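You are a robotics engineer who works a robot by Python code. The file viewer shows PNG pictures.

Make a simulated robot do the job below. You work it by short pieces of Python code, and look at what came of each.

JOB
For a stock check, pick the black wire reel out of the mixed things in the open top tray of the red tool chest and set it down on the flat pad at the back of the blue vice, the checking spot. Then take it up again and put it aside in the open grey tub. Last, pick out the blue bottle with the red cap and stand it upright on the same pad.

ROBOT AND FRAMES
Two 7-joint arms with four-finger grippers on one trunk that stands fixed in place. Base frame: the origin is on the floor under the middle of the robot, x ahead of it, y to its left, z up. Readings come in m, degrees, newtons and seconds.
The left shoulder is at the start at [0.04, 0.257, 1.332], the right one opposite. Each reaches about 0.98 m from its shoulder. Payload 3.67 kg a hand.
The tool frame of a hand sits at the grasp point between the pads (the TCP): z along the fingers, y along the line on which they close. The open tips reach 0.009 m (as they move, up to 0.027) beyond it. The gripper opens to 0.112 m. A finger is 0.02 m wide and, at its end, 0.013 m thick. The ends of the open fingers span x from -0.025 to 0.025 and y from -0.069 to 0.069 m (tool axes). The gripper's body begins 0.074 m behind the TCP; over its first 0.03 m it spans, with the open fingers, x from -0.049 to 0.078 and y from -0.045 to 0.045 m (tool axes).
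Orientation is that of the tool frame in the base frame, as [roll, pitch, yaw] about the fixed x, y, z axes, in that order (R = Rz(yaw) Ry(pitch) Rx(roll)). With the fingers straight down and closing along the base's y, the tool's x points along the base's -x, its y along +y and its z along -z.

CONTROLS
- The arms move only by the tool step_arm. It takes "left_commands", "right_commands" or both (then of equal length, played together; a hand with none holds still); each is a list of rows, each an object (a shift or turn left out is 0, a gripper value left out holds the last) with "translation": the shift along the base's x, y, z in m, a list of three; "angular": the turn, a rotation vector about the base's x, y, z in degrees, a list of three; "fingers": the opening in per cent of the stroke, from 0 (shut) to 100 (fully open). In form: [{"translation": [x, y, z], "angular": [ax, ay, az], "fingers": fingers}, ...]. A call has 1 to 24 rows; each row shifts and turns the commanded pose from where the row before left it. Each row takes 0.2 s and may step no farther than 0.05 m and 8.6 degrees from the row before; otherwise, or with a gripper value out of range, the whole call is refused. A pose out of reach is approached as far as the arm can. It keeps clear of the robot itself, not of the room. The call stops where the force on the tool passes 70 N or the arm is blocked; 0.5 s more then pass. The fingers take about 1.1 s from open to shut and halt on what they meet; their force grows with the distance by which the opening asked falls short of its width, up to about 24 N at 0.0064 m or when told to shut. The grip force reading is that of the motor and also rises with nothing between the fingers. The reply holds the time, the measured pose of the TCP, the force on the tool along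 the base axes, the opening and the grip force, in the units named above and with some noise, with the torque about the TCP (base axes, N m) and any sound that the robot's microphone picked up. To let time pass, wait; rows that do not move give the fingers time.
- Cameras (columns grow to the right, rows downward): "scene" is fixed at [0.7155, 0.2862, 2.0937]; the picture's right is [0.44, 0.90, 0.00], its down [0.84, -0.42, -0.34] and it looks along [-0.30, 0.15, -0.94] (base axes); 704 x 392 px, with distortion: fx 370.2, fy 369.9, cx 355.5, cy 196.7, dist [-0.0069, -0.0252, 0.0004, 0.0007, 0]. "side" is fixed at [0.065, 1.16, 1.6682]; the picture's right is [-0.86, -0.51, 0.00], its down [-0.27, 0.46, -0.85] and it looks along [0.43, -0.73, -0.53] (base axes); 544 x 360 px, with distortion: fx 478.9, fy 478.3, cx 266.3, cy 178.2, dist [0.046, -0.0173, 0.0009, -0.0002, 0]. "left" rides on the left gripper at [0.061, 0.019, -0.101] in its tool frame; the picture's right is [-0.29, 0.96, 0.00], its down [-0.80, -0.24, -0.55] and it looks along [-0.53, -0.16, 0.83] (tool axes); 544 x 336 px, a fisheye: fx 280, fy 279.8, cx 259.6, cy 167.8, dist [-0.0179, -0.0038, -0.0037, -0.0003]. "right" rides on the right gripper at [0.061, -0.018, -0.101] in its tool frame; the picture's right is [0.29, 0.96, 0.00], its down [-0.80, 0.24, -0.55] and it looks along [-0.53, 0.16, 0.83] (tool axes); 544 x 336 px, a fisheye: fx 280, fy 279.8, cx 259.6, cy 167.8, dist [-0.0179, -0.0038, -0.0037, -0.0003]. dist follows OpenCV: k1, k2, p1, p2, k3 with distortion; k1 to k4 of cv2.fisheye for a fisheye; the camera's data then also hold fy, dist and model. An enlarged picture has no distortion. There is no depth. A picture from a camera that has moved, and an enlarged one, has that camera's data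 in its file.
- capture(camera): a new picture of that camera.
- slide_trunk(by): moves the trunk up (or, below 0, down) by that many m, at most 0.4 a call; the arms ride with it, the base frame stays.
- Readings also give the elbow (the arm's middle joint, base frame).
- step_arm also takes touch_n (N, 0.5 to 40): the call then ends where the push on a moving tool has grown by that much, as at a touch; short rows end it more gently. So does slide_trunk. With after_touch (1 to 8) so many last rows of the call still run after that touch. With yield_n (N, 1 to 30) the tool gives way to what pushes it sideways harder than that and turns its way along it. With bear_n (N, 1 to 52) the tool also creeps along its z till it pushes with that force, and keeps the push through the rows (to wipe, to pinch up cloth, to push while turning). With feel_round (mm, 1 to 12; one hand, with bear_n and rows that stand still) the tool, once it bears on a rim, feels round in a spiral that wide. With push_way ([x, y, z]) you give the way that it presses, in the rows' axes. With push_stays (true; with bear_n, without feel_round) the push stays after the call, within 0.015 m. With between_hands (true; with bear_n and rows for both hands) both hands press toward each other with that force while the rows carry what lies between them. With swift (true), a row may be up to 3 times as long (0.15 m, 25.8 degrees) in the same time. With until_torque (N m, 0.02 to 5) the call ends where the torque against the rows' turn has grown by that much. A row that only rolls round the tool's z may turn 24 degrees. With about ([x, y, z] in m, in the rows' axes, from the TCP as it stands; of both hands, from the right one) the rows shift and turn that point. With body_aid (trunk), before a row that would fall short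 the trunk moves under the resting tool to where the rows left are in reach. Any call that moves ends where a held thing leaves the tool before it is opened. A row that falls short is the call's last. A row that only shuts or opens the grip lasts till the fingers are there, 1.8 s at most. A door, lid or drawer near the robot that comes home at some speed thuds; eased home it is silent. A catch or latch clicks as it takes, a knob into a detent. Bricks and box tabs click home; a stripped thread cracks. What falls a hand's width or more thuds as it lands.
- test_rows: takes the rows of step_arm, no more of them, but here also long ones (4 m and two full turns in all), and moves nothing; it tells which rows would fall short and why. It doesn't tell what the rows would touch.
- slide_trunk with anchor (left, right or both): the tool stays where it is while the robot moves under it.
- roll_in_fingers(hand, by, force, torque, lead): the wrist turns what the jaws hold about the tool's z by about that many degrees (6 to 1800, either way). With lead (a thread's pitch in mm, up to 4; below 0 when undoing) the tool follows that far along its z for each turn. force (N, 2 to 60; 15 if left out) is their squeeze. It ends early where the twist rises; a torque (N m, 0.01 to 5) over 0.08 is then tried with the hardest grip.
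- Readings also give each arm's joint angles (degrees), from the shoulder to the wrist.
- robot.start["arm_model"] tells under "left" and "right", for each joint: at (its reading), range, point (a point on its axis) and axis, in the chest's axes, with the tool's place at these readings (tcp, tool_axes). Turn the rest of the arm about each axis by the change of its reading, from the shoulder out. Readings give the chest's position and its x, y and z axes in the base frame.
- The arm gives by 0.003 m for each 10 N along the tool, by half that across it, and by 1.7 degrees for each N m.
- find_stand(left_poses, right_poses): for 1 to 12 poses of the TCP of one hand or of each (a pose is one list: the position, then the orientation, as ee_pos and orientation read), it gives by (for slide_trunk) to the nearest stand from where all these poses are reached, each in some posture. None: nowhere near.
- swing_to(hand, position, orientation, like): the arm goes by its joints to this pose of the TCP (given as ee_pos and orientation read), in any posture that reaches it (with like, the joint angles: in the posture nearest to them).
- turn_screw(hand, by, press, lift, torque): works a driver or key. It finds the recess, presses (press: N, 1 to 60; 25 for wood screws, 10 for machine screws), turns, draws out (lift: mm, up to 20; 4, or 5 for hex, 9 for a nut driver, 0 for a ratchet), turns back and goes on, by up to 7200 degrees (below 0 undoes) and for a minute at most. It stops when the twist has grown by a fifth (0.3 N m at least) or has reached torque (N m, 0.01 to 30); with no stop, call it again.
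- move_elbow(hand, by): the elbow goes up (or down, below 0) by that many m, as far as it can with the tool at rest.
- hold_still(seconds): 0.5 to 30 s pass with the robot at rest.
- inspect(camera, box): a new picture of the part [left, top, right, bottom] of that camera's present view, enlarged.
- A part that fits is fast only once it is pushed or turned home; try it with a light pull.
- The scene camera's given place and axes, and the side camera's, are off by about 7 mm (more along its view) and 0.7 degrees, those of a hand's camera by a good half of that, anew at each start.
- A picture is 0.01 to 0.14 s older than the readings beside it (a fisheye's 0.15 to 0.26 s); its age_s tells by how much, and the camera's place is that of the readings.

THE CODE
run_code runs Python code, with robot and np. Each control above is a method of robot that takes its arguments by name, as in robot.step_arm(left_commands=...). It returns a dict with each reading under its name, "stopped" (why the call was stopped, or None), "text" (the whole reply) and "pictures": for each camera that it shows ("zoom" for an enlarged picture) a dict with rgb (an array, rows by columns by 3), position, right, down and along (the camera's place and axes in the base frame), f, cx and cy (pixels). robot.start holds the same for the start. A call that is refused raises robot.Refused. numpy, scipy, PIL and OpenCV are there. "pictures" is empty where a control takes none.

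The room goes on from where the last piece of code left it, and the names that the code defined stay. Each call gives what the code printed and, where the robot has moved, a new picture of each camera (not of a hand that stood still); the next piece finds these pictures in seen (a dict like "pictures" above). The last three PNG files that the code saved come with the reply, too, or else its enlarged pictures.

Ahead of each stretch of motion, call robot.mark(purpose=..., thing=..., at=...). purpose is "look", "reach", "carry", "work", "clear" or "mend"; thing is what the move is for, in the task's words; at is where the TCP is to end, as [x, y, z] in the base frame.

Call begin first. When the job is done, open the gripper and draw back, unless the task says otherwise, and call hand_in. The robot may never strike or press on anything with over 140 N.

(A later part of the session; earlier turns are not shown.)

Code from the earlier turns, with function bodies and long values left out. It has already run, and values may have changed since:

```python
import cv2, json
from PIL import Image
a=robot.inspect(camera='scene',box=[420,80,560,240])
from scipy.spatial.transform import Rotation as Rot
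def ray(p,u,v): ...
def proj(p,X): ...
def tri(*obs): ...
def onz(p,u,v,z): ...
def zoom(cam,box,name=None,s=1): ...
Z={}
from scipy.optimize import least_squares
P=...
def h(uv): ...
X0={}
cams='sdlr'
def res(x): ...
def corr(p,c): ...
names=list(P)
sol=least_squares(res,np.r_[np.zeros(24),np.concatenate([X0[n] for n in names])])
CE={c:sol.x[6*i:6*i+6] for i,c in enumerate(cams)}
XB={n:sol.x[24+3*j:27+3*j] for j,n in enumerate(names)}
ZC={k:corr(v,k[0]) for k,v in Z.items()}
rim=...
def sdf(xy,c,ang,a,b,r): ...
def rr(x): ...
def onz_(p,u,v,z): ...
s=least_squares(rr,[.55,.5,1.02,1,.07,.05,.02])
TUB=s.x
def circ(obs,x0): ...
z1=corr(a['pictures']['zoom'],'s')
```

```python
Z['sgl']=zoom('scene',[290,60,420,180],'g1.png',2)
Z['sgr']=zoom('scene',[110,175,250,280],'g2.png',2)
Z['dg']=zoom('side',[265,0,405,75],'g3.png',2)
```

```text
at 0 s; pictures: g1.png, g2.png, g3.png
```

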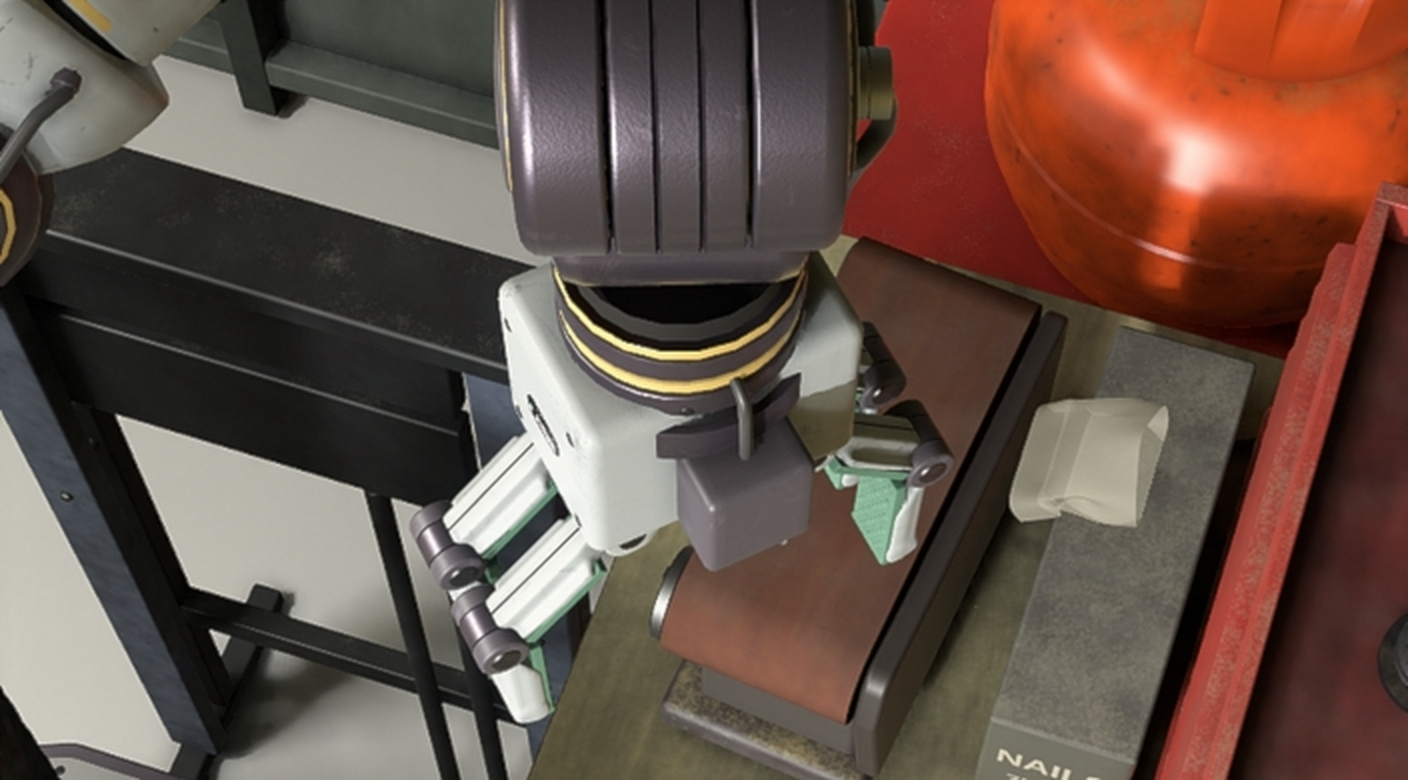

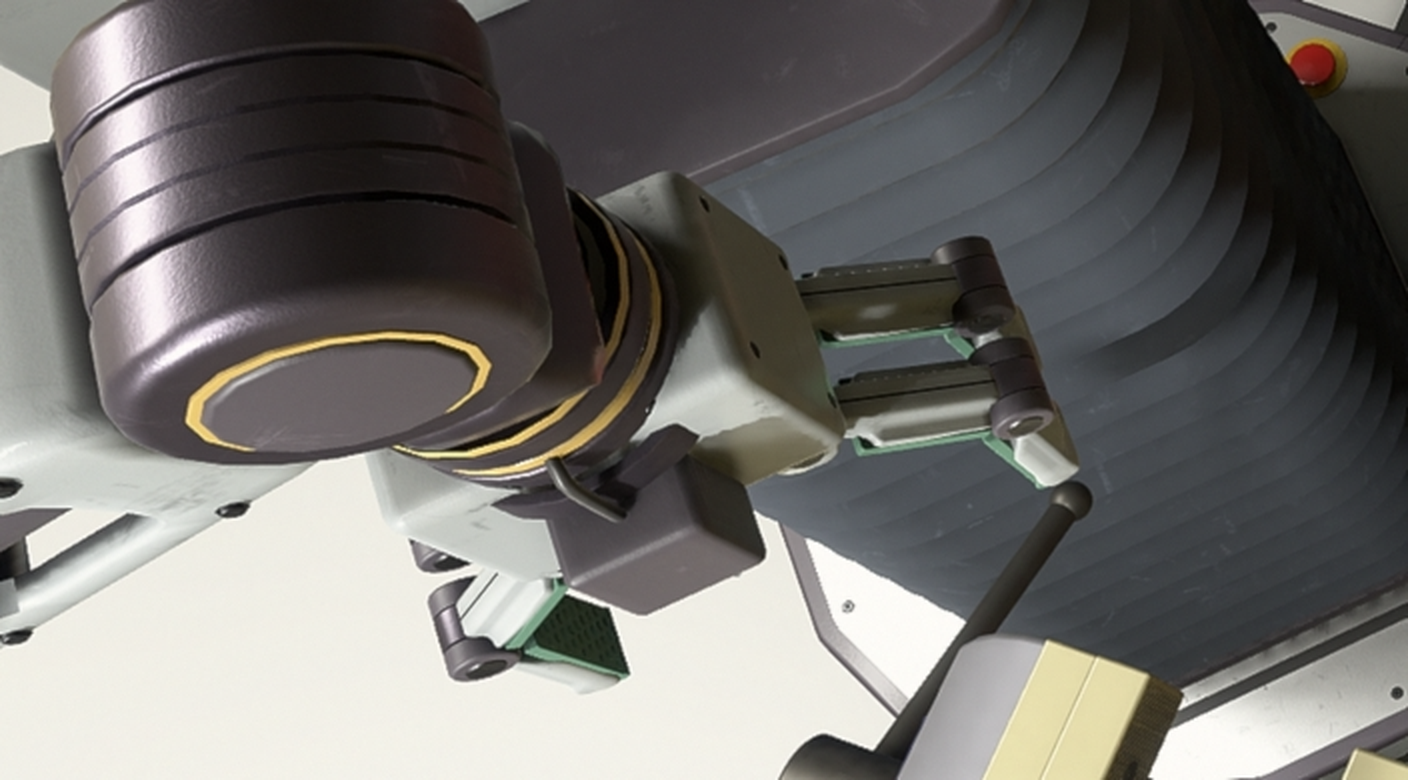

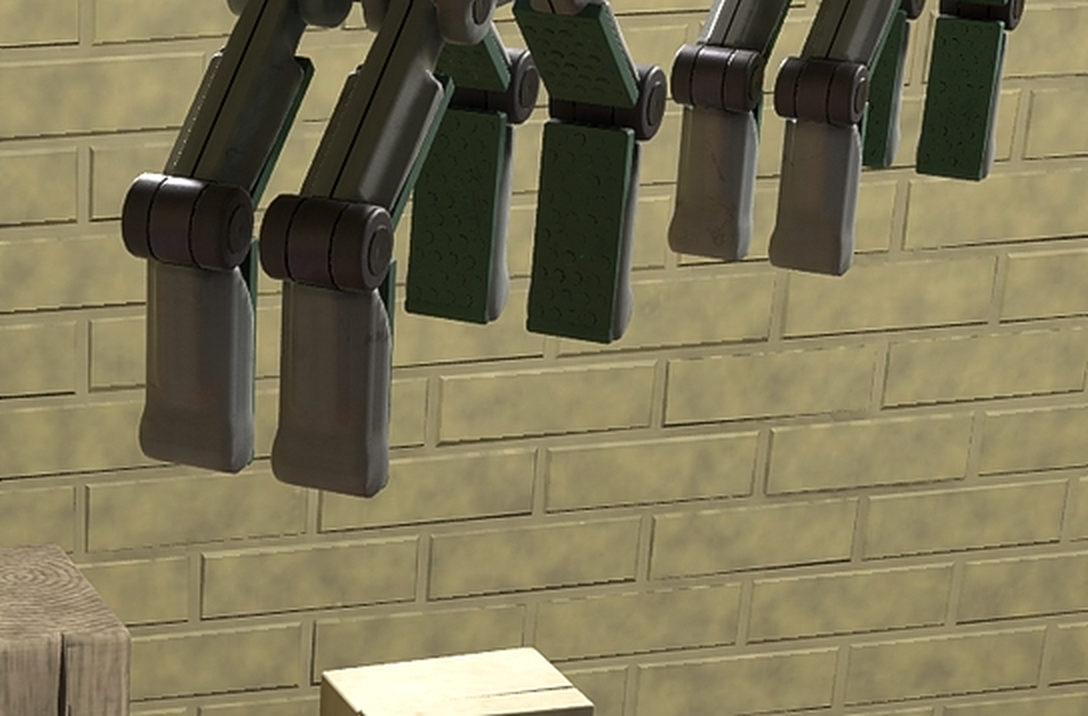

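```python
from scipy.interpolate import BSpline
last=robot.start
def Rt(deg): return Rot.from_euler('xyz',[180,0,180+(deg-90)],degrees=True)  # closing line at deg in the base frame
def pose(): return np.array(last['left_ee_pos'],float),Rot.from_euler('xyz',last['left_orientation'],degrees=True)
def path(wps,deg=None,gap=None,vmax=.045,nmin=3,p0=None):
    p,R=pose()
    if p0 is not None:p=np.array(p0)
    C=np.array([p]+[np.array(w,float) for w in wps]);k=min(2,len(C)-1)
    t=np.r_[[0]*k,np.linspace(0,1,len(C)-k+1),[1]*k]
    pts=BSpline(t,C,k)(np.linspace(0,1,600))
    s=np.r_[0,np.cumsum(np.linalg.norm(np.diff(pts,axis=0),axis=1))]
    rv=np.zeros(3) if deg is None else np.degrees((Rt(deg)*R.inv()).as_rotvec())
    n=nmin
    while True:
        w=np.minimum(1,np.minimum(np.arange(n)+.7,np.arange(n)[::-1]+.6)/2.6);w/=w.sum()
        if w.max()*s[-1]<=vmax and w.max()*np.linalg.norm(rv)<=8:break
        n+=1
    q=np.array([np.interp(np.r_[0,np.cumsum(w)]*s[-1],s,pts[:,i]) for i in range(3)]).T
    rows=[dict(translation=(q[i+1]-q[i]).tolist(),angular=(rv*w[i]).tolist()) for i in range(n)]
    if gap is not None: rows[min(1,n-1)]['fingers']=gap/.112*100
    return rows,q
def show(r):
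    print({k:r[k] for k in r if k.startswith('left') or k in('stopped','time_s','chest position') or 'sound' in k})
def go(rows,**kw):
    global last
    last=robot.step_arm(left_commands=rows,**kw);show(last);return last
REEL=np.array([.4465,.7813,1.194]);BOT=np.array([.3763,.8519,1.2453])
PAD=np.mean([XB[k] for k in 'ABCD'],axis=0);print(PAD)
W=[[*REEL[:2],1.27],[*REEL[:2],1.192],[*REEL[:2],1.29],[*PAD[:2],1.25],[*PAD[:2],1.086],[*PAD[:2],1.17],[*TUB[:2],1.15],[*TUB[:2],.97],[*TUB[:2],1.25],[*BOT[:2],1.32],[*BOT[:2],1.19]]
p=pose()[0];rows=[]
for i,w in enumerate(W):
    rows.append(dict(translation=(np.array(w)-p).tolist(),angular=[0,0,-33 if i==0 else 0]));p=np.array(w)
print(robot.test_rows(left_commands=rows)['text'])
# bottle outline check
im=cv2.resize(Z['lr']['rgb'],None,fx=2,fy=2).copy()
for z,r in[(1.127,.019),(1.2,.019),(1.227,.012)]:
    th=np.linspace(0,6.28,50);uv=proj(ZC['lr'],np.c_[BOT[0]+r*np.cos(th),BOT[1]+r*np.sin(th),th*0+z])*2
    cv2.polylines(im,[uv.astype(np.int32)],True,(0,255,0),1)
Image.fromarray(im).save('o.png')
```

```text
[0.70170625 0.24317755 1.01996984]
left hand would fall short: row 4, 5, 6 (row 4: joint 1, 2 at its end (1 is at the shoulder); short by 0.013 m and 0.0 degrees; another posture of the arm reaches the last pose; with body_aid the robot looks for a place from which the rows are in reach)
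at 0 s; pictures: scene, side, o.png
```

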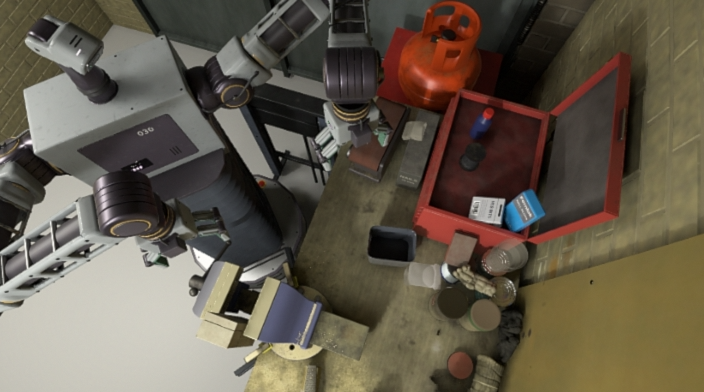

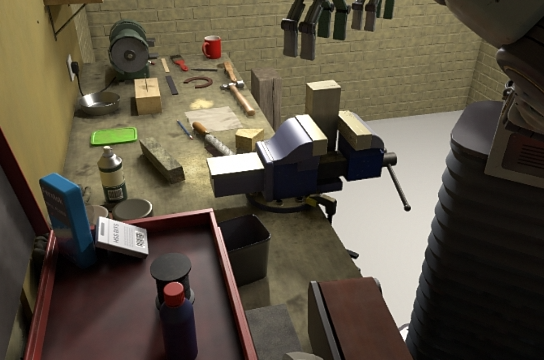

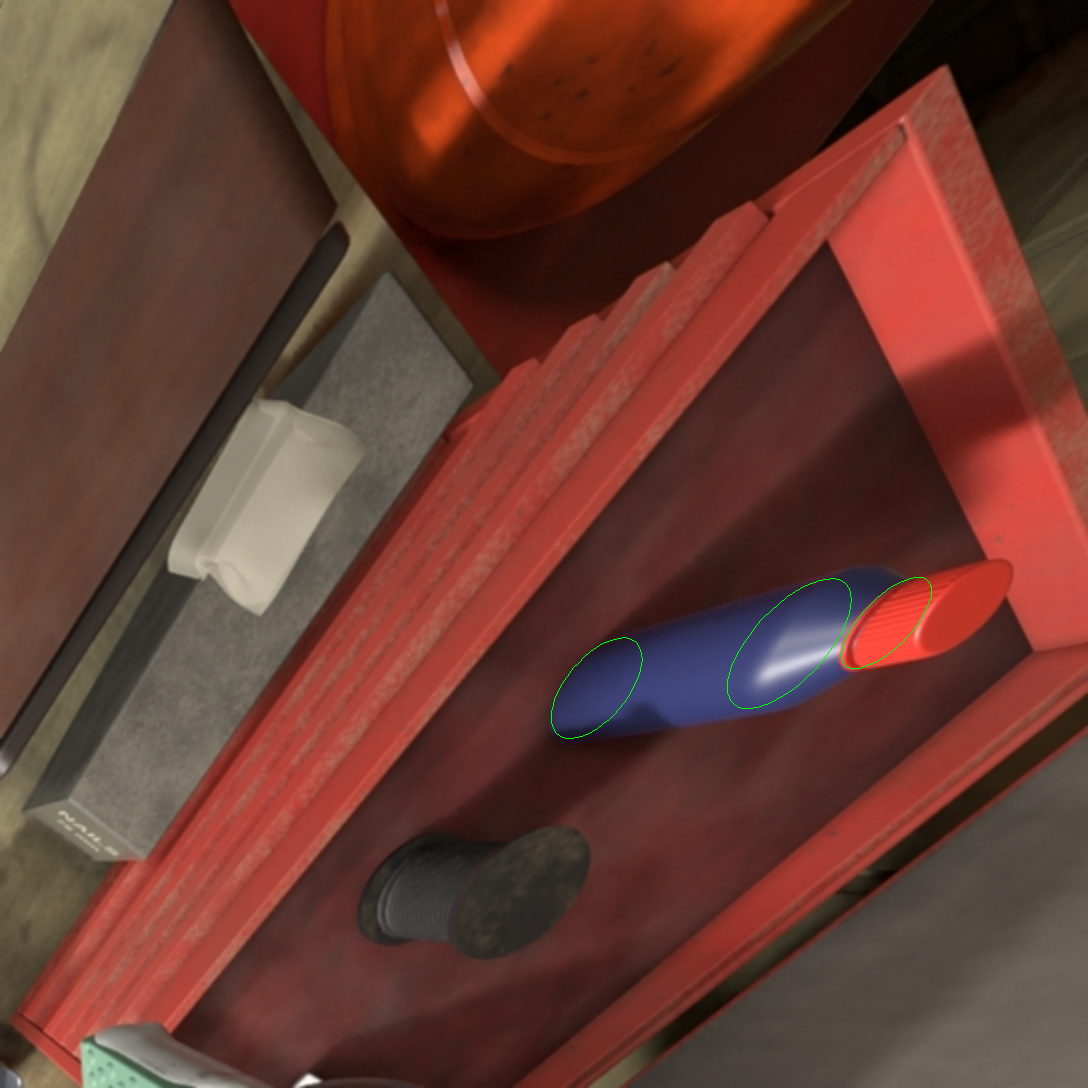

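```python
M=robot.start['arm_model']['left']
def fk(q,r=None):
    r=r or last
    Cp=np.array(r['chest position']);Ca=np.array(r['chest axes']).T
    R=np.eye(3);t=np.zeros(3);pts=[]
    for i in range(7):
        p=np.array(M['point'][i]);pts.append(R@p+t)
        Ri=Rot.from_rotvec(np.array(M['axis'][i])*np.radians(q[i]-M['at'][i])).as_matrix()
        t=R@(p-Ri@p)+t;R=R@Ri
    return Cp+Ca@(R@M['tcp']+t),Rot.from_matrix(Ca@R@np.array(M['tool_axes']).T),np.array([Cp+Ca@p for p in pts])
lo,hi=np.array(M['range']).T
def ik(p,R,q0,ez=None):
    def f(q):
        a,b,pts=fk(q)
        return np.r_[(a-p)*1000,np.degrees((b*R.inv()).as_rotvec())*5,(q-q0)*.002,[] if ez is None else [(pts[3,2]-ez)*30]]
    s=least_squares(f,np.clip(q0,lo+1,hi-1),bounds=(lo,hi));return s.x,np.linalg.norm(s.fun[:6])
q0=np.array(last['left_joint angles']);print(fk(q0)[0])
for nm,w in [('reel hi',[*REEL[:2],1.30]),('reel',W[1]),('pad hi',W[3]),('pad',W[4]),('tub',W[7]),('bot',W[9])]:
    for ez in (1.3,1.38,1.46,1.53):
        for seed in ([90,50,-70,60,90,-90,0],[-50,130,70,60,120,-90,0]):
            q,e=ik(np.array(w),Rt(57),np.array(seed,float),ez)
            print(nm,ez,q.round(0),round(e,1),fk(q)[2][3].round(3))
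```

```text
[0.39227639 0.42990924 1.44021197]
reel hi 1.3 [ 101.   80.  -72.   58.   75. -115.  -58.] 0.1 [0.129 0.598 1.36 ]
reel hi 1.3 [ -66.  100.   91.   58.   80. -113.  -58.] 0.0 [0.124 0.598 1.37 ]
reel hi 1.38 [ 126.   80. -103.   58.   83. -111.  -57.] 0.0 [0.12  0.598 1.38 ]
reel hi 1.38 [ -54.  100.   76.   58.   83. -111.  -57.] 0.0 [0.119 0.598 1.38 ]
reel hi 1.46 [ 156.   75. -147.   58.   97. -104.  -57.] 0.1 [0.108 0.592 1.419]
reel hi 1.46 [-14. 112.  10.  58. 111. -97. -59.] 0.0 [0.106 0.58  1.46 ]
reel hi 1.53 [ 156.   75. -147.   58.   97. -104.  -57.] 0.1 [0.108 0.592 1.419]
reel hi 1.53 [-16. 129. -17.  58. 140. -85. -68.] 0.0 [0.13  0.536 1.53 ]
reel 1.3 [  39.   81.  -15.   65.   73. -108.  -56.] 0.0 [0.106 0.602 1.3  ]
reel 1.3 [ -66.   94.   76.   65.   87. -100.  -55.] 0.0 [0.092 0.606 1.347]
reel 1.38 [ 152.   84. -147.   65.   93.  -97.  -55.] 0.0 [0.09  0.605 1.367]
reel 1.38 [-19.  98.  20.  65.  96. -94. -55.] 0.0 [0.089 0.603 1.38 ]
reel 1.46 [ 152.   84. -147.   65.   93.  -97.  -55.] 0.1 [0.09  0.605 1.367]
reel 1.46 [-13. 114.  -9.  65. 121. -81. -59.] 0.0 [0.103 0.58  1.46 ]
reel 1.53 [ 152.   84. -147.   65.   93.  -96.  -55.] 0.3 [0.09  0.605 1.367]
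reel 1.53 [-25. 133. -29.  65. 156. -69. -73.] 0.0 [0.163 0.523 1.53 ]
pad hi 1.3 [  83.   27.  -55.   63.   68. -115.   -4.] 0.0 [0.366 0.394 1.313]
pad hi 1.3 [-66. 147.  69.  67. 111. -90.  -3.] 10.2 [0.33  0.423 1.449]
pad hi 1.38 [  98.   32.  -83.   63.   91. -103.   -2.] 0.0 [0.352 0.416 1.38 ]
pad hi 1.38 [-66. 147.  69.  67. 111. -90.  -3.] 10.2 [0.33  0.423 1.449]
pad hi 1.46 [ 116.   29. -116.   63.  116.  -90.   -5.] 0.0 [0.335 0.405 1.46 ]
pad hi 1.46 [-66. 147.  69.  67. 111. -90.  -3.] 10.2 [0.33  0.423 1.449]
pad hi 1.53 [ 129.   18. -147.   63.  143.  -78.  -14.] 0.0 [0.32  0.352 1.527]
pad hi 1.53 [-66. 147.  69.  67. 111. -90.  -3.] 10.2 [0.33  0.423 1.449]
pad 1.3 [ 83.  34. -82.  67.  83. -92.  -1.] 0.0 [0.347 0.43  1.3  ]
pad 1.3 [-66. 147.  49.  76. 117. -67.  -2.] 27.2 [0.331 0.428 1.438]
pad 1.38 [ 101.   33. -113.   67.  105.  -78.   -2.] 0.0 [0.35  0.421 1.38 ]
pad 1.38 [-66. 147.  49.  76. 117. -67.  -2.] 27.2 [0.331 0.428 1.438]
pad 1.46 [ 117.   21. -146.   67.  135.  -64.  -10.] 0.0 [0.352 0.366 1.46 ]
pad 1.46 [-66. 147.  49.  76. 117. -67.  -2.] 27.2 [0.331 0.428 1.438]
pad 1.53 [ 117.   20. -147.   67.  137.  -64.  -11.] 0.1 [0.352 0.362 1.463]
pad 1.53 [-66. 147.  49.  76. 117. -67.  -2.] 27.2 [0.331 0.428 1.438]
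tub 1.3 [ 76.  74. -92.  92.  85. -75. -14.] 0.0 [0.166 0.585 1.3  ]
tub 1.3 [-66. 113.  40.  92.  99. -62. -14.] 0.0 [0.192 0.573 1.373]
tub 1.38 [ 116.   66. -143.   92.  101.  -61.  -15.] 0.0 [0.195 0.571 1.38 ]
tub 1.38 [-64. 114.  37.  92. 101. -61. -15.] 0.0 [0.195 0.571 1.38 ]
tub 1.46 [ 119.   65. -147.   92.  102.  -60.  -15.] 0.0 [0.199 0.567 1.388]
tub 1.46 [-50. 132.   8.  92. 124. -45. -23.] 0.0 [0.243 0.517 1.46 ]
tub 1.53 [ 119.   65. -147.   92.  102.  -60.  -15.] 0.1 [0.199 0.567 1.388]
tub 1.53 [-50. 147.  -5.  92. 151. -36. -38.] 0.0 [0.285 0.451 1.498]
bot 1.3 [ 129.   81.  -99.   47.   73. -115.  -71.] 0.1 [0.109 0.6   1.381]
bot 1.3 [ -51.   99.   81.   47.   73. -115.  -71.] 0.1 [0.109 0.6   1.381]
bot 1.38 [ 129.   81.  -99.   47.   73. -115.  -72.] 0.0 [0.109 0.6   1.381]
bot 1.38 [ -51.   99.   81.   47.   73. -115.  -72.] 0.0 [0.109 0.6   1.381]
bot 1.46 [ 162.   77. -147.   47.   89. -109.  -70.] 0.1 [0.096 0.596 1.414]
bot 1.46 [  -8.  112.    2.   47.  110. -100.  -72.] 0.0 [0.091 0.582 1.46 ]
bot 1.53 [ 162.   77. -147.   47.   89. -109.  -70.] 0.2 [0.096 0.596 1.414]
bot 1.53 [-17. 130. -31.  47. 152. -88. -83.] 0.0 [0.13  0.536 1.529]
at 0 s; pictures: none, as the robot has not moved
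```

```python
def test(W,ang=0):
    p=pose()[0];rows=[]
    for i,w in enumerate(W):
        rows.append(dict(translation=(np.array(w)-p).tolist(),angular=[0,0,ang if i==0 else 0]));p=np.array(w)
    return robot.test_rows(left_commands=rows)['text']
print(test([[*REEL[:2],1.27],[*REEL[:2],1.192],[*REEL[:2],1.26],[.53,.52,1.26],[*PAD[:2],1.14],[*PAD[:2],1.086]],-33))
print(test([[*REEL[:2],1.27],[*REEL[:2],1.192],[*REEL[:2],1.26],[.5,.52,1.26],[.56,.42,1.15],[*PAD[:2],1.13],[*PAD[:2],1.086]],-33))
for z,ez in[(1.30,1.37),(1.28,1.35)]:
    q1,e=ik(np.array([*REEL[:2],z]),Rt(57),np.array([110,80,-80,60,80,-110,-57.]),ez);print(q1.round(0),e)
    for t in np.linspace(0,1,11):
        p,R,pts=fk(q0+(q1-q0)*t);print(p.round(3),R.as_matrix()[:,2].round(2),pts[3].round(2))
```

```text
left hand would fall short: row 5, 6 (row 5: joint 1, 2 at its end (1 is at the shoulder); short by 0.022 m and 0.0 degrees; another posture of the arm reaches the last pose; with body_aid the robot looks for a place from which the rows are in reach)
left hand would fall short: row 6, 7 (row 6: joint 1, 2 at its end (1 is at the shoulder); short by 0.021 m and 0.0 degrees; another posture of the arm reaches the last pose; with body_aid the robot looks for a place from which the rows are in reach)
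[ 114.   80.  -88.   58.   79. -113.  -58.] 3.8727284712037526e-05
[0.392 0.43  1.44 ] [ 0.  0. -1.] [0.04 0.56 1.51]
[0.39  0.5   1.443] [ 0.07 -0.04 -1.  ] [0.02 0.57 1.49]
[0.385 0.564 1.432] [ 0.12 -0.08 -0.99] [0.01 0.59 1.46]
[0.381 0.618 1.411] [ 0.16 -0.12 -0.98] [0.   0.6  1.43]
[0.381 0.662 1.382] [ 0.17 -0.15 -0.97] [0.01 0.6  1.4 ]
[0.387 0.695 1.351] [ 0.17 -0.17 -0.97] [0.02 0.61 1.37]
[0.398 0.719 1.322] [ 0.15 -0.18 -0.97] [0.04 0.61 1.36]
[0.412 0.736 1.3  ] [ 0.12 -0.17 -0.98] [0.06 0.61 1.35]
[0.427 0.75  1.287] [ 0.09 -0.13 -0.99] [0.08 0.61 1.35]
[0.44  0.765 1.287] [ 0.04 -0.08 -1.  ] [0.11 0.6  1.35]
[0.447 0.781 1.3  ] [-0. -0. -1.] [0.12 0.6  1.37]
[  93.   81.  -66.   60.   76. -113.  -57.] 5.453439195467135e-05
[0.392 0.43  1.44 ] [ 0.  0. -1.] [0.04 0.56 1.51]
[0.394 0.494 1.444] [ 0.07 -0.03 -1.  ] [0.03 0.57 1.49]
[0.392 0.555 1.436] [ 0.12 -0.06 -0.99] [0.01 0.58 1.46]
[0.389 0.609 1.42 ] [ 0.16 -0.08 -0.98] [0.01 0.59 1.43]
[0.388 0.655 1.396] [ 0.17 -0.09 -0.98] [0.01 0.6  1.41]
[0.391 0.691 1.368] [ 0.17 -0.11 -0.98] [0.02 0.61 1.39]
[0.398 0.72  1.339] [ 0.16 -0.11 -0.98] [0.04 0.61 1.37]
[0.408 0.741 1.313] [ 0.13 -0.11 -0.99] [0.06 0.61 1.35]
[0.421 0.757 1.293] [ 0.09 -0.09 -0.99] [0.08 0.61 1.35]
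[0.434 0.77  1.281] [ 0.05 -0.05 -1.  ] [0.1  0.6  1.34]
[0.446 0.781 1.28 ] [ 0.  0. -1.] [0.12 0.6  1.35]
at 0 s; pictures: scene, side
```

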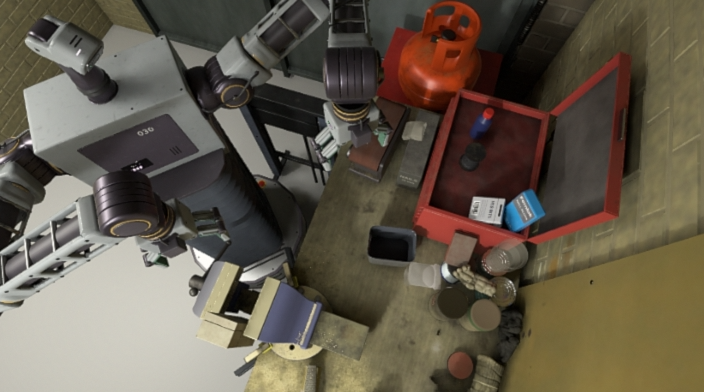

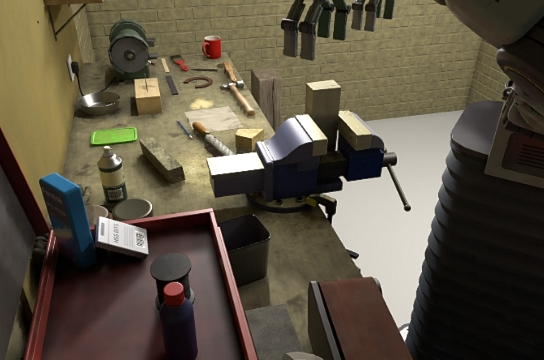

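```python
robot.mark(purpose='reach',thing='black wire reel',at=[.4465,.7813,1.192])
last=robot.swing_to(hand='left',position=[.4465,.7813,1.285],orientation=[180,0,147],like=[100,80,-73,59,77,-112,-57]);show(last)
print(test(W[1:]+[[*BOT[:2],1.30],[.5,.6,1.3],[*PAD[:2],1.2],[*PAD[:2],1.086]]))
p=robot.capture(camera='left')['pictures']['left']
uv=proj(p,REEL)[0];print(uv)
Z['l2']=zoom('left',[int(uv[0]-90),max(0,int(uv[1]-90)),int(uv[0]+90),int(uv[1]+90)])
def overlay(p,circs,name,s=2):
    im=cv2.resize(p['rgb'],None,fx=s,fy=s,interpolation=cv2.INTER_CUBIC).copy()
    for c,r in circs:
        th=np.linspace(0,6.28,60);uv=(proj(p,np.c_[c[0]+r*np.cos(th),c[1]+r*np.sin(th),th*0+c[2]])+.5)*s-.5
        cv2.polylines(im,[uv.round().astype(np.int32)],True,(0,255,0),1)
    Image.fromarray(im).save(name)
overlay(Z['l2'],[(REEL,.0287),([*REEL[:2],1.127],.0287),(BOT,.0116)],'o.png')
```

```text
{'stopped': None, 'time_s': 6.9, 'left_ee_pos': [0.4471, 0.7822, 1.2848], 'left_orientation': [-179.7, 0.1, 147.0], 'left_contact_force': [0.1, 0.0, 0.0], 'left_ft_torque': [0.0, -0.02, -0.01], 'left_finger_gap': 0.1121, 'left_finger_force': 0.0, 'left_joint angles': [100.2, 81.8, -73.0, 60.5, 77.4, -113.9, -56.9], 'left_elbow': [0.1188, 0.5984, 1.3573], 'chest position': [0.0056, 0.0034, 1.3303]}
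every row is in reach
[257.97092877  94.54691342]
at 7 s; pictures: scene, left, side, o.png
```

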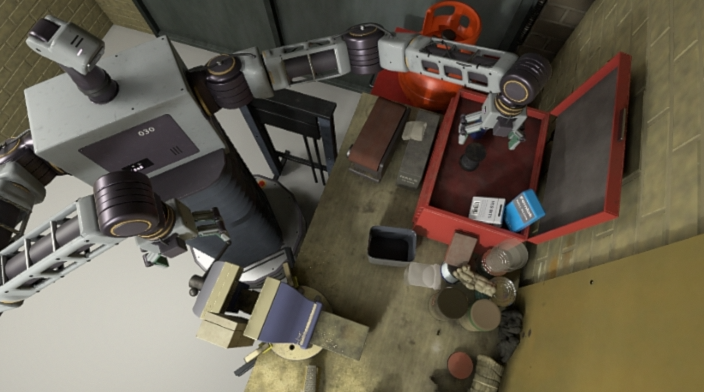

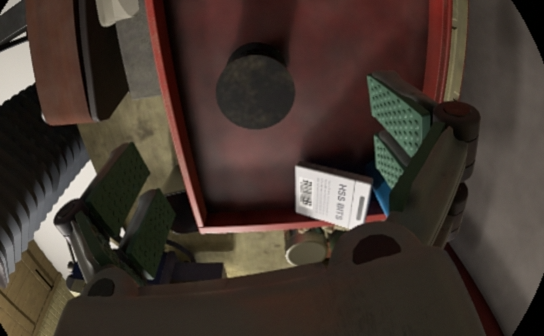

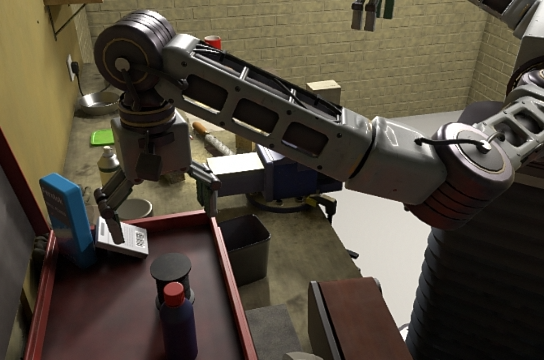

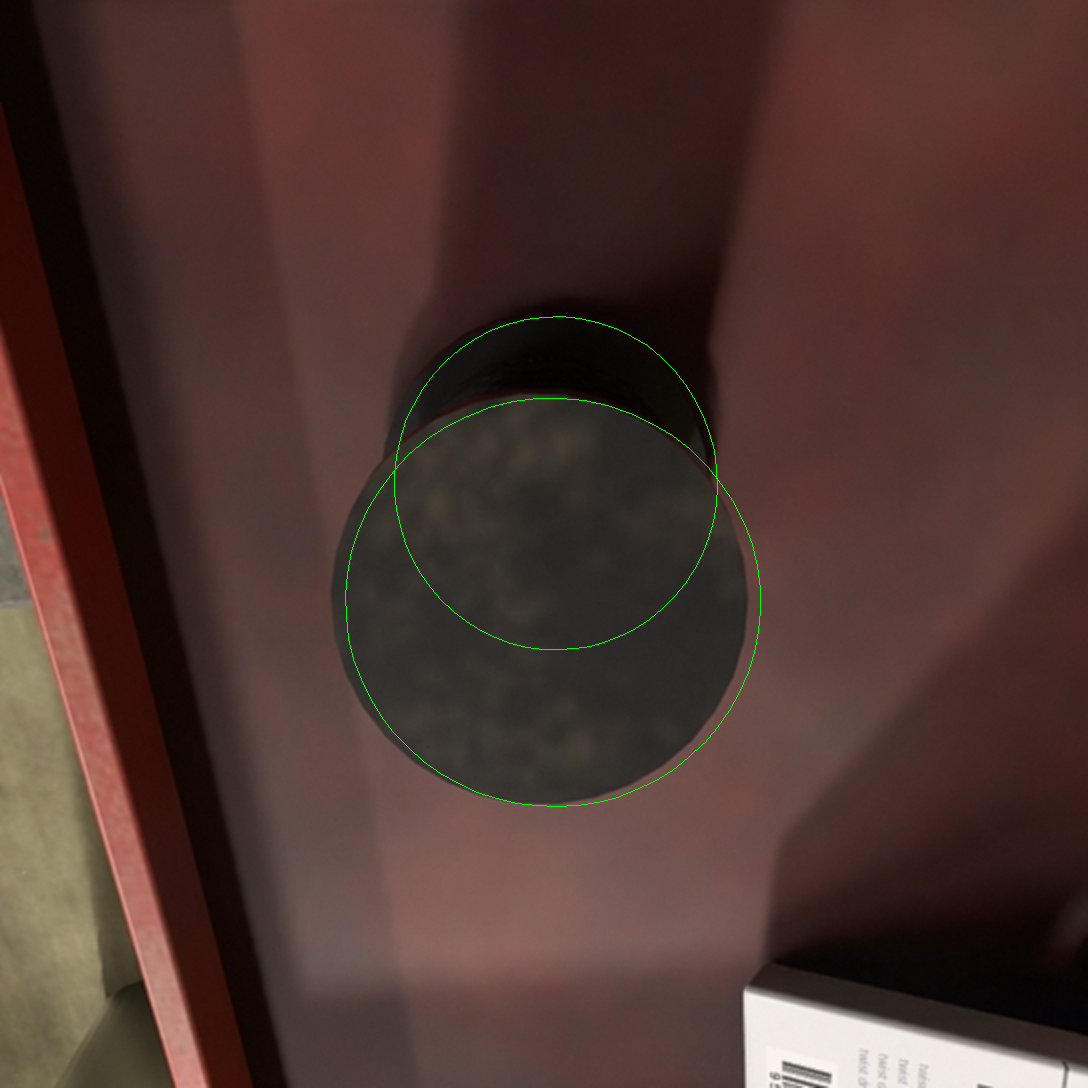

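```python
G=[.4456,.7806,1.191]
robot.mark(purpose='reach',thing='black wire reel',at=G)
rows,q=path([G],deg=57,gap=.080,vmax=.028)
go(rows+[dict(fingers=0)])
print(last['text'])
_=zoom('side',[110,190,250,340],'o.png',2)
```

```text
{'stopped': None, 'time_s': 9.5, 'left_ee_pos': [0.4435, 0.7824, 1.1915], 'left_orientation': [179.8, -0.1, 146.9], 'left_contact_force': [-0.6, -0.2, 0.7], 'left_ft_torque': [-0.09, 0.01, -0.03], 'left_finger_gap': 0.0561, 'left_finger_force': 24.3, 'left_joint angles': [89.4, 87.8, -76.5, 67.4, 84.8, -101.6, -54.1], 'left_elbow': [0.0861, 0.6074, 1.3374], "left joints allow a turn about the tool's z of": [110.0, -220.0], 'chest position': [0.0055, 0.0034, 1.3303]}
time_s: 9.5
left_ee_pos: [0.4435, 0.7824, 1.1915]
left_orientation: [179.8, -0.1, 146.9]
left_contact_force: [-0.6, -0.2, 0.7]
left_ft_torque: [-0.09, 0.01, -0.03]
left_finger_gap: 0.0561
left_finger_force: 24.3
left_joint angles: [89.4, 87.8, -76.5, 67.4, 84.8, -101.6, -54.1]
left_elbow: [0.0861, 0.6074, 1.3374]
right_ee_pos: [0.4232, 0.0702, 1.3931]
right_orientation: [-179.9, -0.2, -179.9]
right_contact_force: [-0.2, 0.1, -0.4]
right_ft_torque: [-0.01, -0.02, -0.01]
right_finger_gap: 0.1119
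right_finger_force: 0.1
right_joint angles: [110.7, 12.4, -72.2, 91.3, -68.0, 110.4, -94.0]
right_elbow: [0.3647, -0.3029, 1.4649]
left joints allow a turn about the tool's z of: [110.0, -220.0]
trunk travel left (down, up): [-0.452, 0.062]
chest position: [0.0055, 0.0034, 1.3303]
chest axes: [[1.0, 0.0, -0.0039], [0.0, 1.0, -0.003], [0.0039, 0.003, 1.0]]
at 10 s; pictures: scene, left, side, o.png
```

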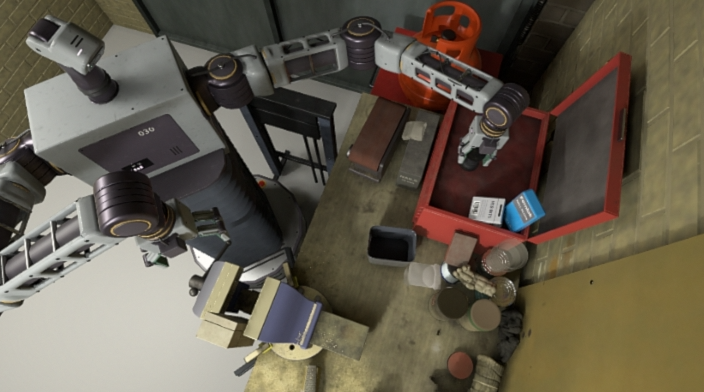

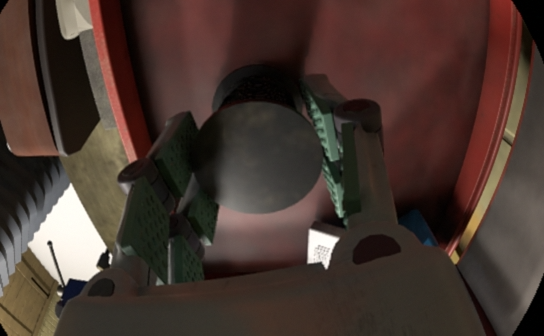

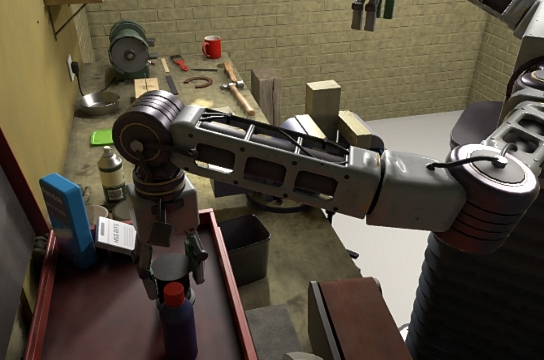

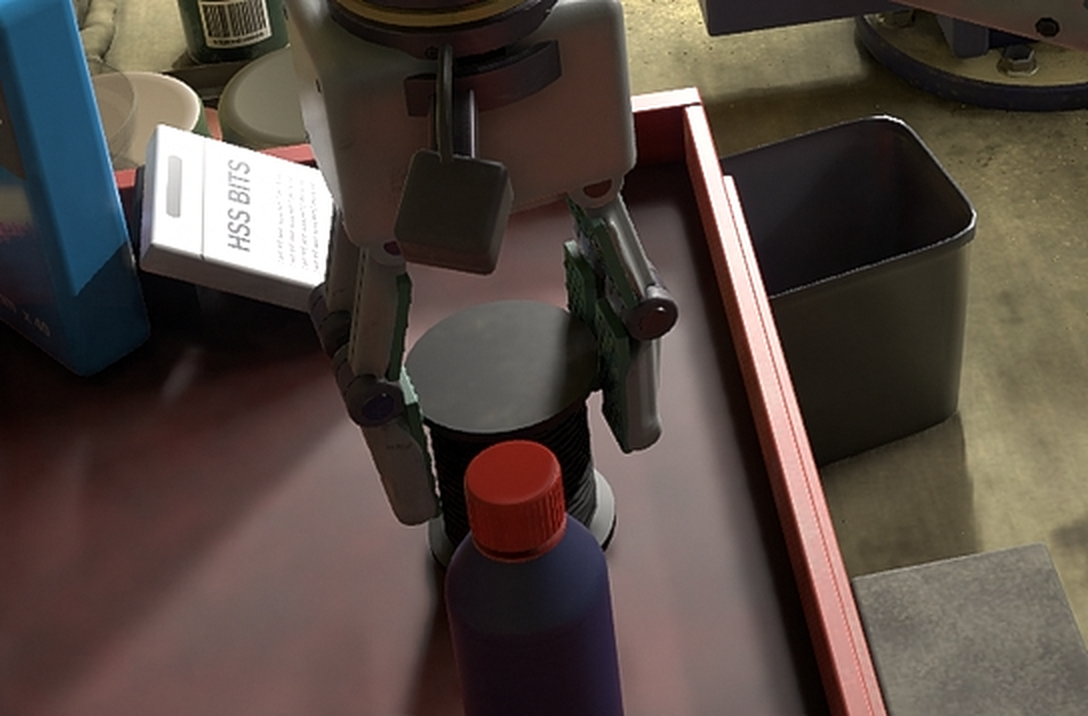

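```python
p=pose()[0]
T=[PAD[0],PAD[1],1.103]
rows,q=path([[p[0],p[1],1.275],[.56,.54,1.275],[T[0],T[1],1.21],T],deg=57)
print(q.round(3))
t=robot.test_rows(left_commands=rows)['text'];print(len(rows),t)
if t.startswith('every row'):
    robot.mark(purpose='carry',thing='black wire reel',at=[PAD[0],PAD[1],1.086])
    go(rows)
    Z['d3']=zoom('side',[180,100,300,205],'o.png',2)
```

```text
[[0.444 0.782 1.192]
 [0.444 0.782 1.203]
 [0.447 0.774 1.229]
 [0.461 0.746 1.258]
 [0.478 0.71  1.271]
 [0.497 0.671 1.275]
 [0.515 0.633 1.275]
 [0.534 0.595 1.273]
 [0.552 0.556 1.269]
 [0.57  0.518 1.265]
 [0.589 0.48  1.259]
 [0.607 0.442 1.253]
 [0.625 0.404 1.245]
 [0.643 0.366 1.236]
 [0.66  0.33  1.223]
 [0.677 0.295 1.204]
 [0.691 0.266 1.176]
 [0.699 0.248 1.139]
 [0.702 0.244 1.113]
 [0.702 0.243 1.103]]
19 every row is in reach
{'stopped': None, 'time_s': 13.8, 'left_ee_pos': [0.7016, 0.2396, 1.1041], 'left_orientation': [179.8, 0.0, 146.9], 'left_contact_force': [-0.3, 0.7, 1.0], 'left_ft_torque': [0.0, -0.02, -0.03], 'left_finger_gap': 0.0565, 'left_finger_force': 23.9, 'left_joint angles': [84.8, 35.1, -81.5, 69.3, 83.8, -93.4, 0.6], 'left_elbow': [0.3473, 0.4343, 1.3085], "left joints allow a turn about the tool's z of": [170.0, -170.0], 'chest position': [0.0068, 0.0014, 1.3326]}
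at 14 s; pictures: scene, left, side, o.png
```

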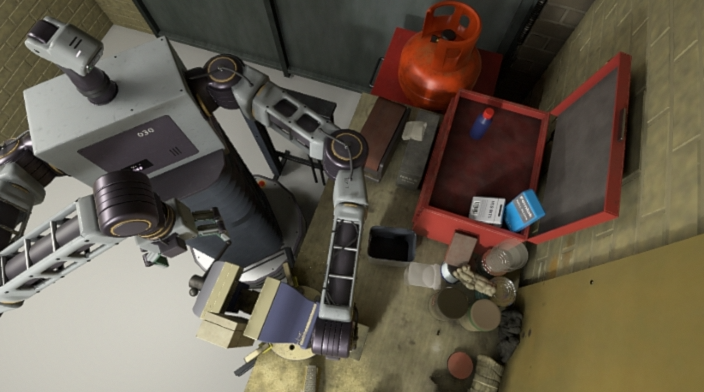

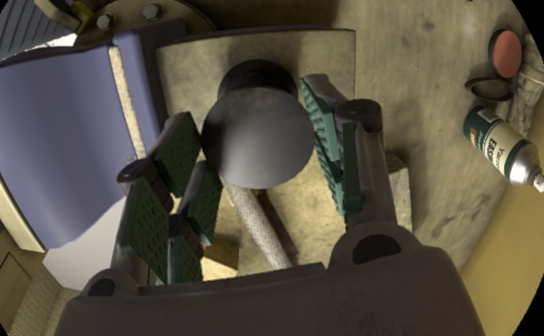

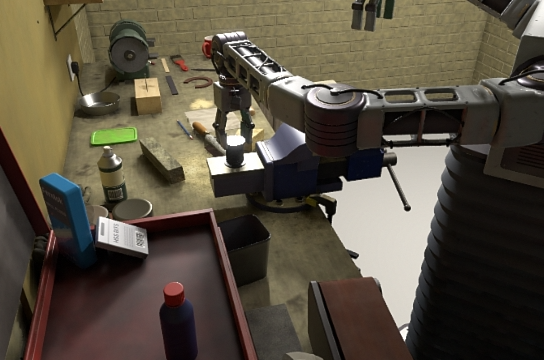

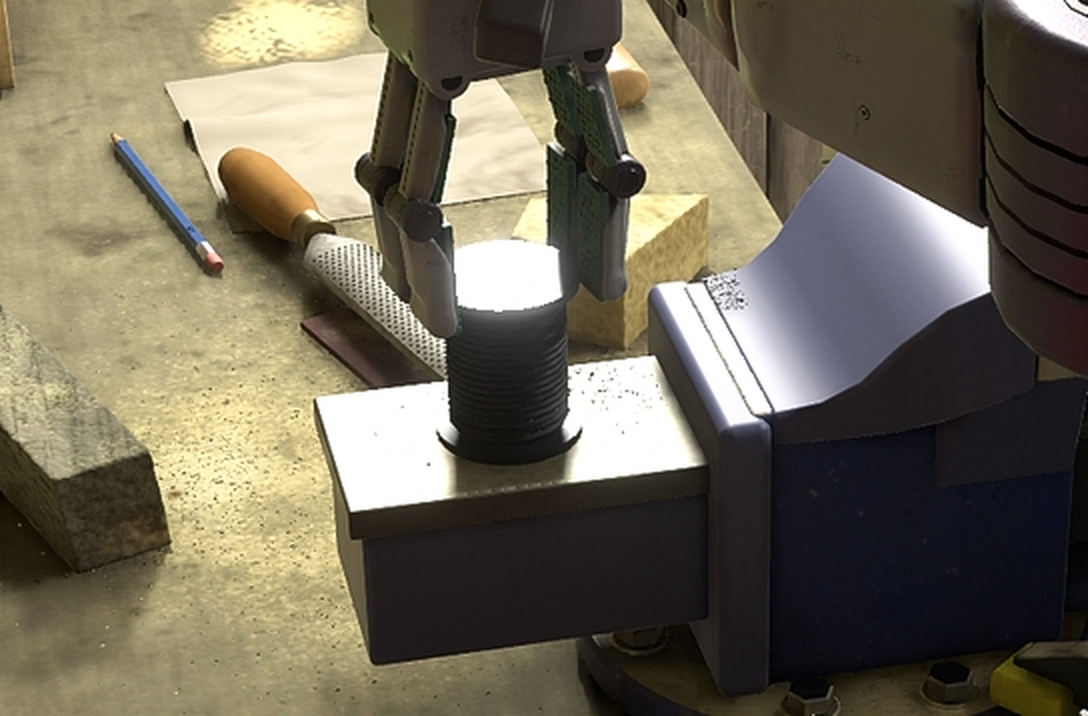

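```python
print(last['text'])
Z['l3']=zoom('left',[150,15,370,215])
c=[PAD[0],PAD[1],1.089]
overlay(Z['l3'],[(c,.0287),([*c[:2],1.022],.0287)],'o1.png')
Z['d3']=zoom('side',[200,115,270,180])
overlay(corr(Z['d3'],'d'),[(c,.0287),([*c[:2],1.020],.0287)],'o2.png')
Z['r3']=zoom('right',[250,160,360,270])
overlay(corr(Z['r3'],'r'),[(c,.0287),([*c[:2],1.020],.0287)],'o3.png')
```

```text
time_s: 13.8
left_ee_pos: [0.7016, 0.2396, 1.1041]
left_orientation: [179.8, 0.0, 146.9]
left_contact_force: [-0.3, 0.7, 1.0]
left_ft_torque: [0.0, -0.02, -0.03]
left_finger_gap: 0.0565
left_finger_force: 23.9
left_joint angles: [84.8, 35.1, -81.5, 69.3, 83.8, -93.4, 0.6]
left_elbow: [0.3473, 0.4343, 1.3085]
right_ee_pos: [0.4227, 0.07, 1.3933]
right_orientation: [-179.9, -0.2, -179.8]
right_contact_force: [-0.5, 0.2, 0.2]
right_ft_torque: [0.0, 0.01, 0.01]
right_finger_gap: 0.1119
right_finger_force: 0.0
right_joint angles: [110.9, 12.1, -72.2, 91.2, -67.9, 110.4, -93.6]
right_elbow: [0.3633, -0.2995, 1.4637]
left joints allow a turn about the tool's z of: [170.0, -170.0]
trunk travel left (down, up): [-0.452, 0.062]
chest position: [0.0068, 0.0014, 1.3326]
chest axes: [[1.0, -0.0001, -0.0051], [0.0001, 1.0, -0.0013], [0.0051, 0.0013, 1.0]]
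at 14 s; pictures: o1.png, o2.png, o3.png
```

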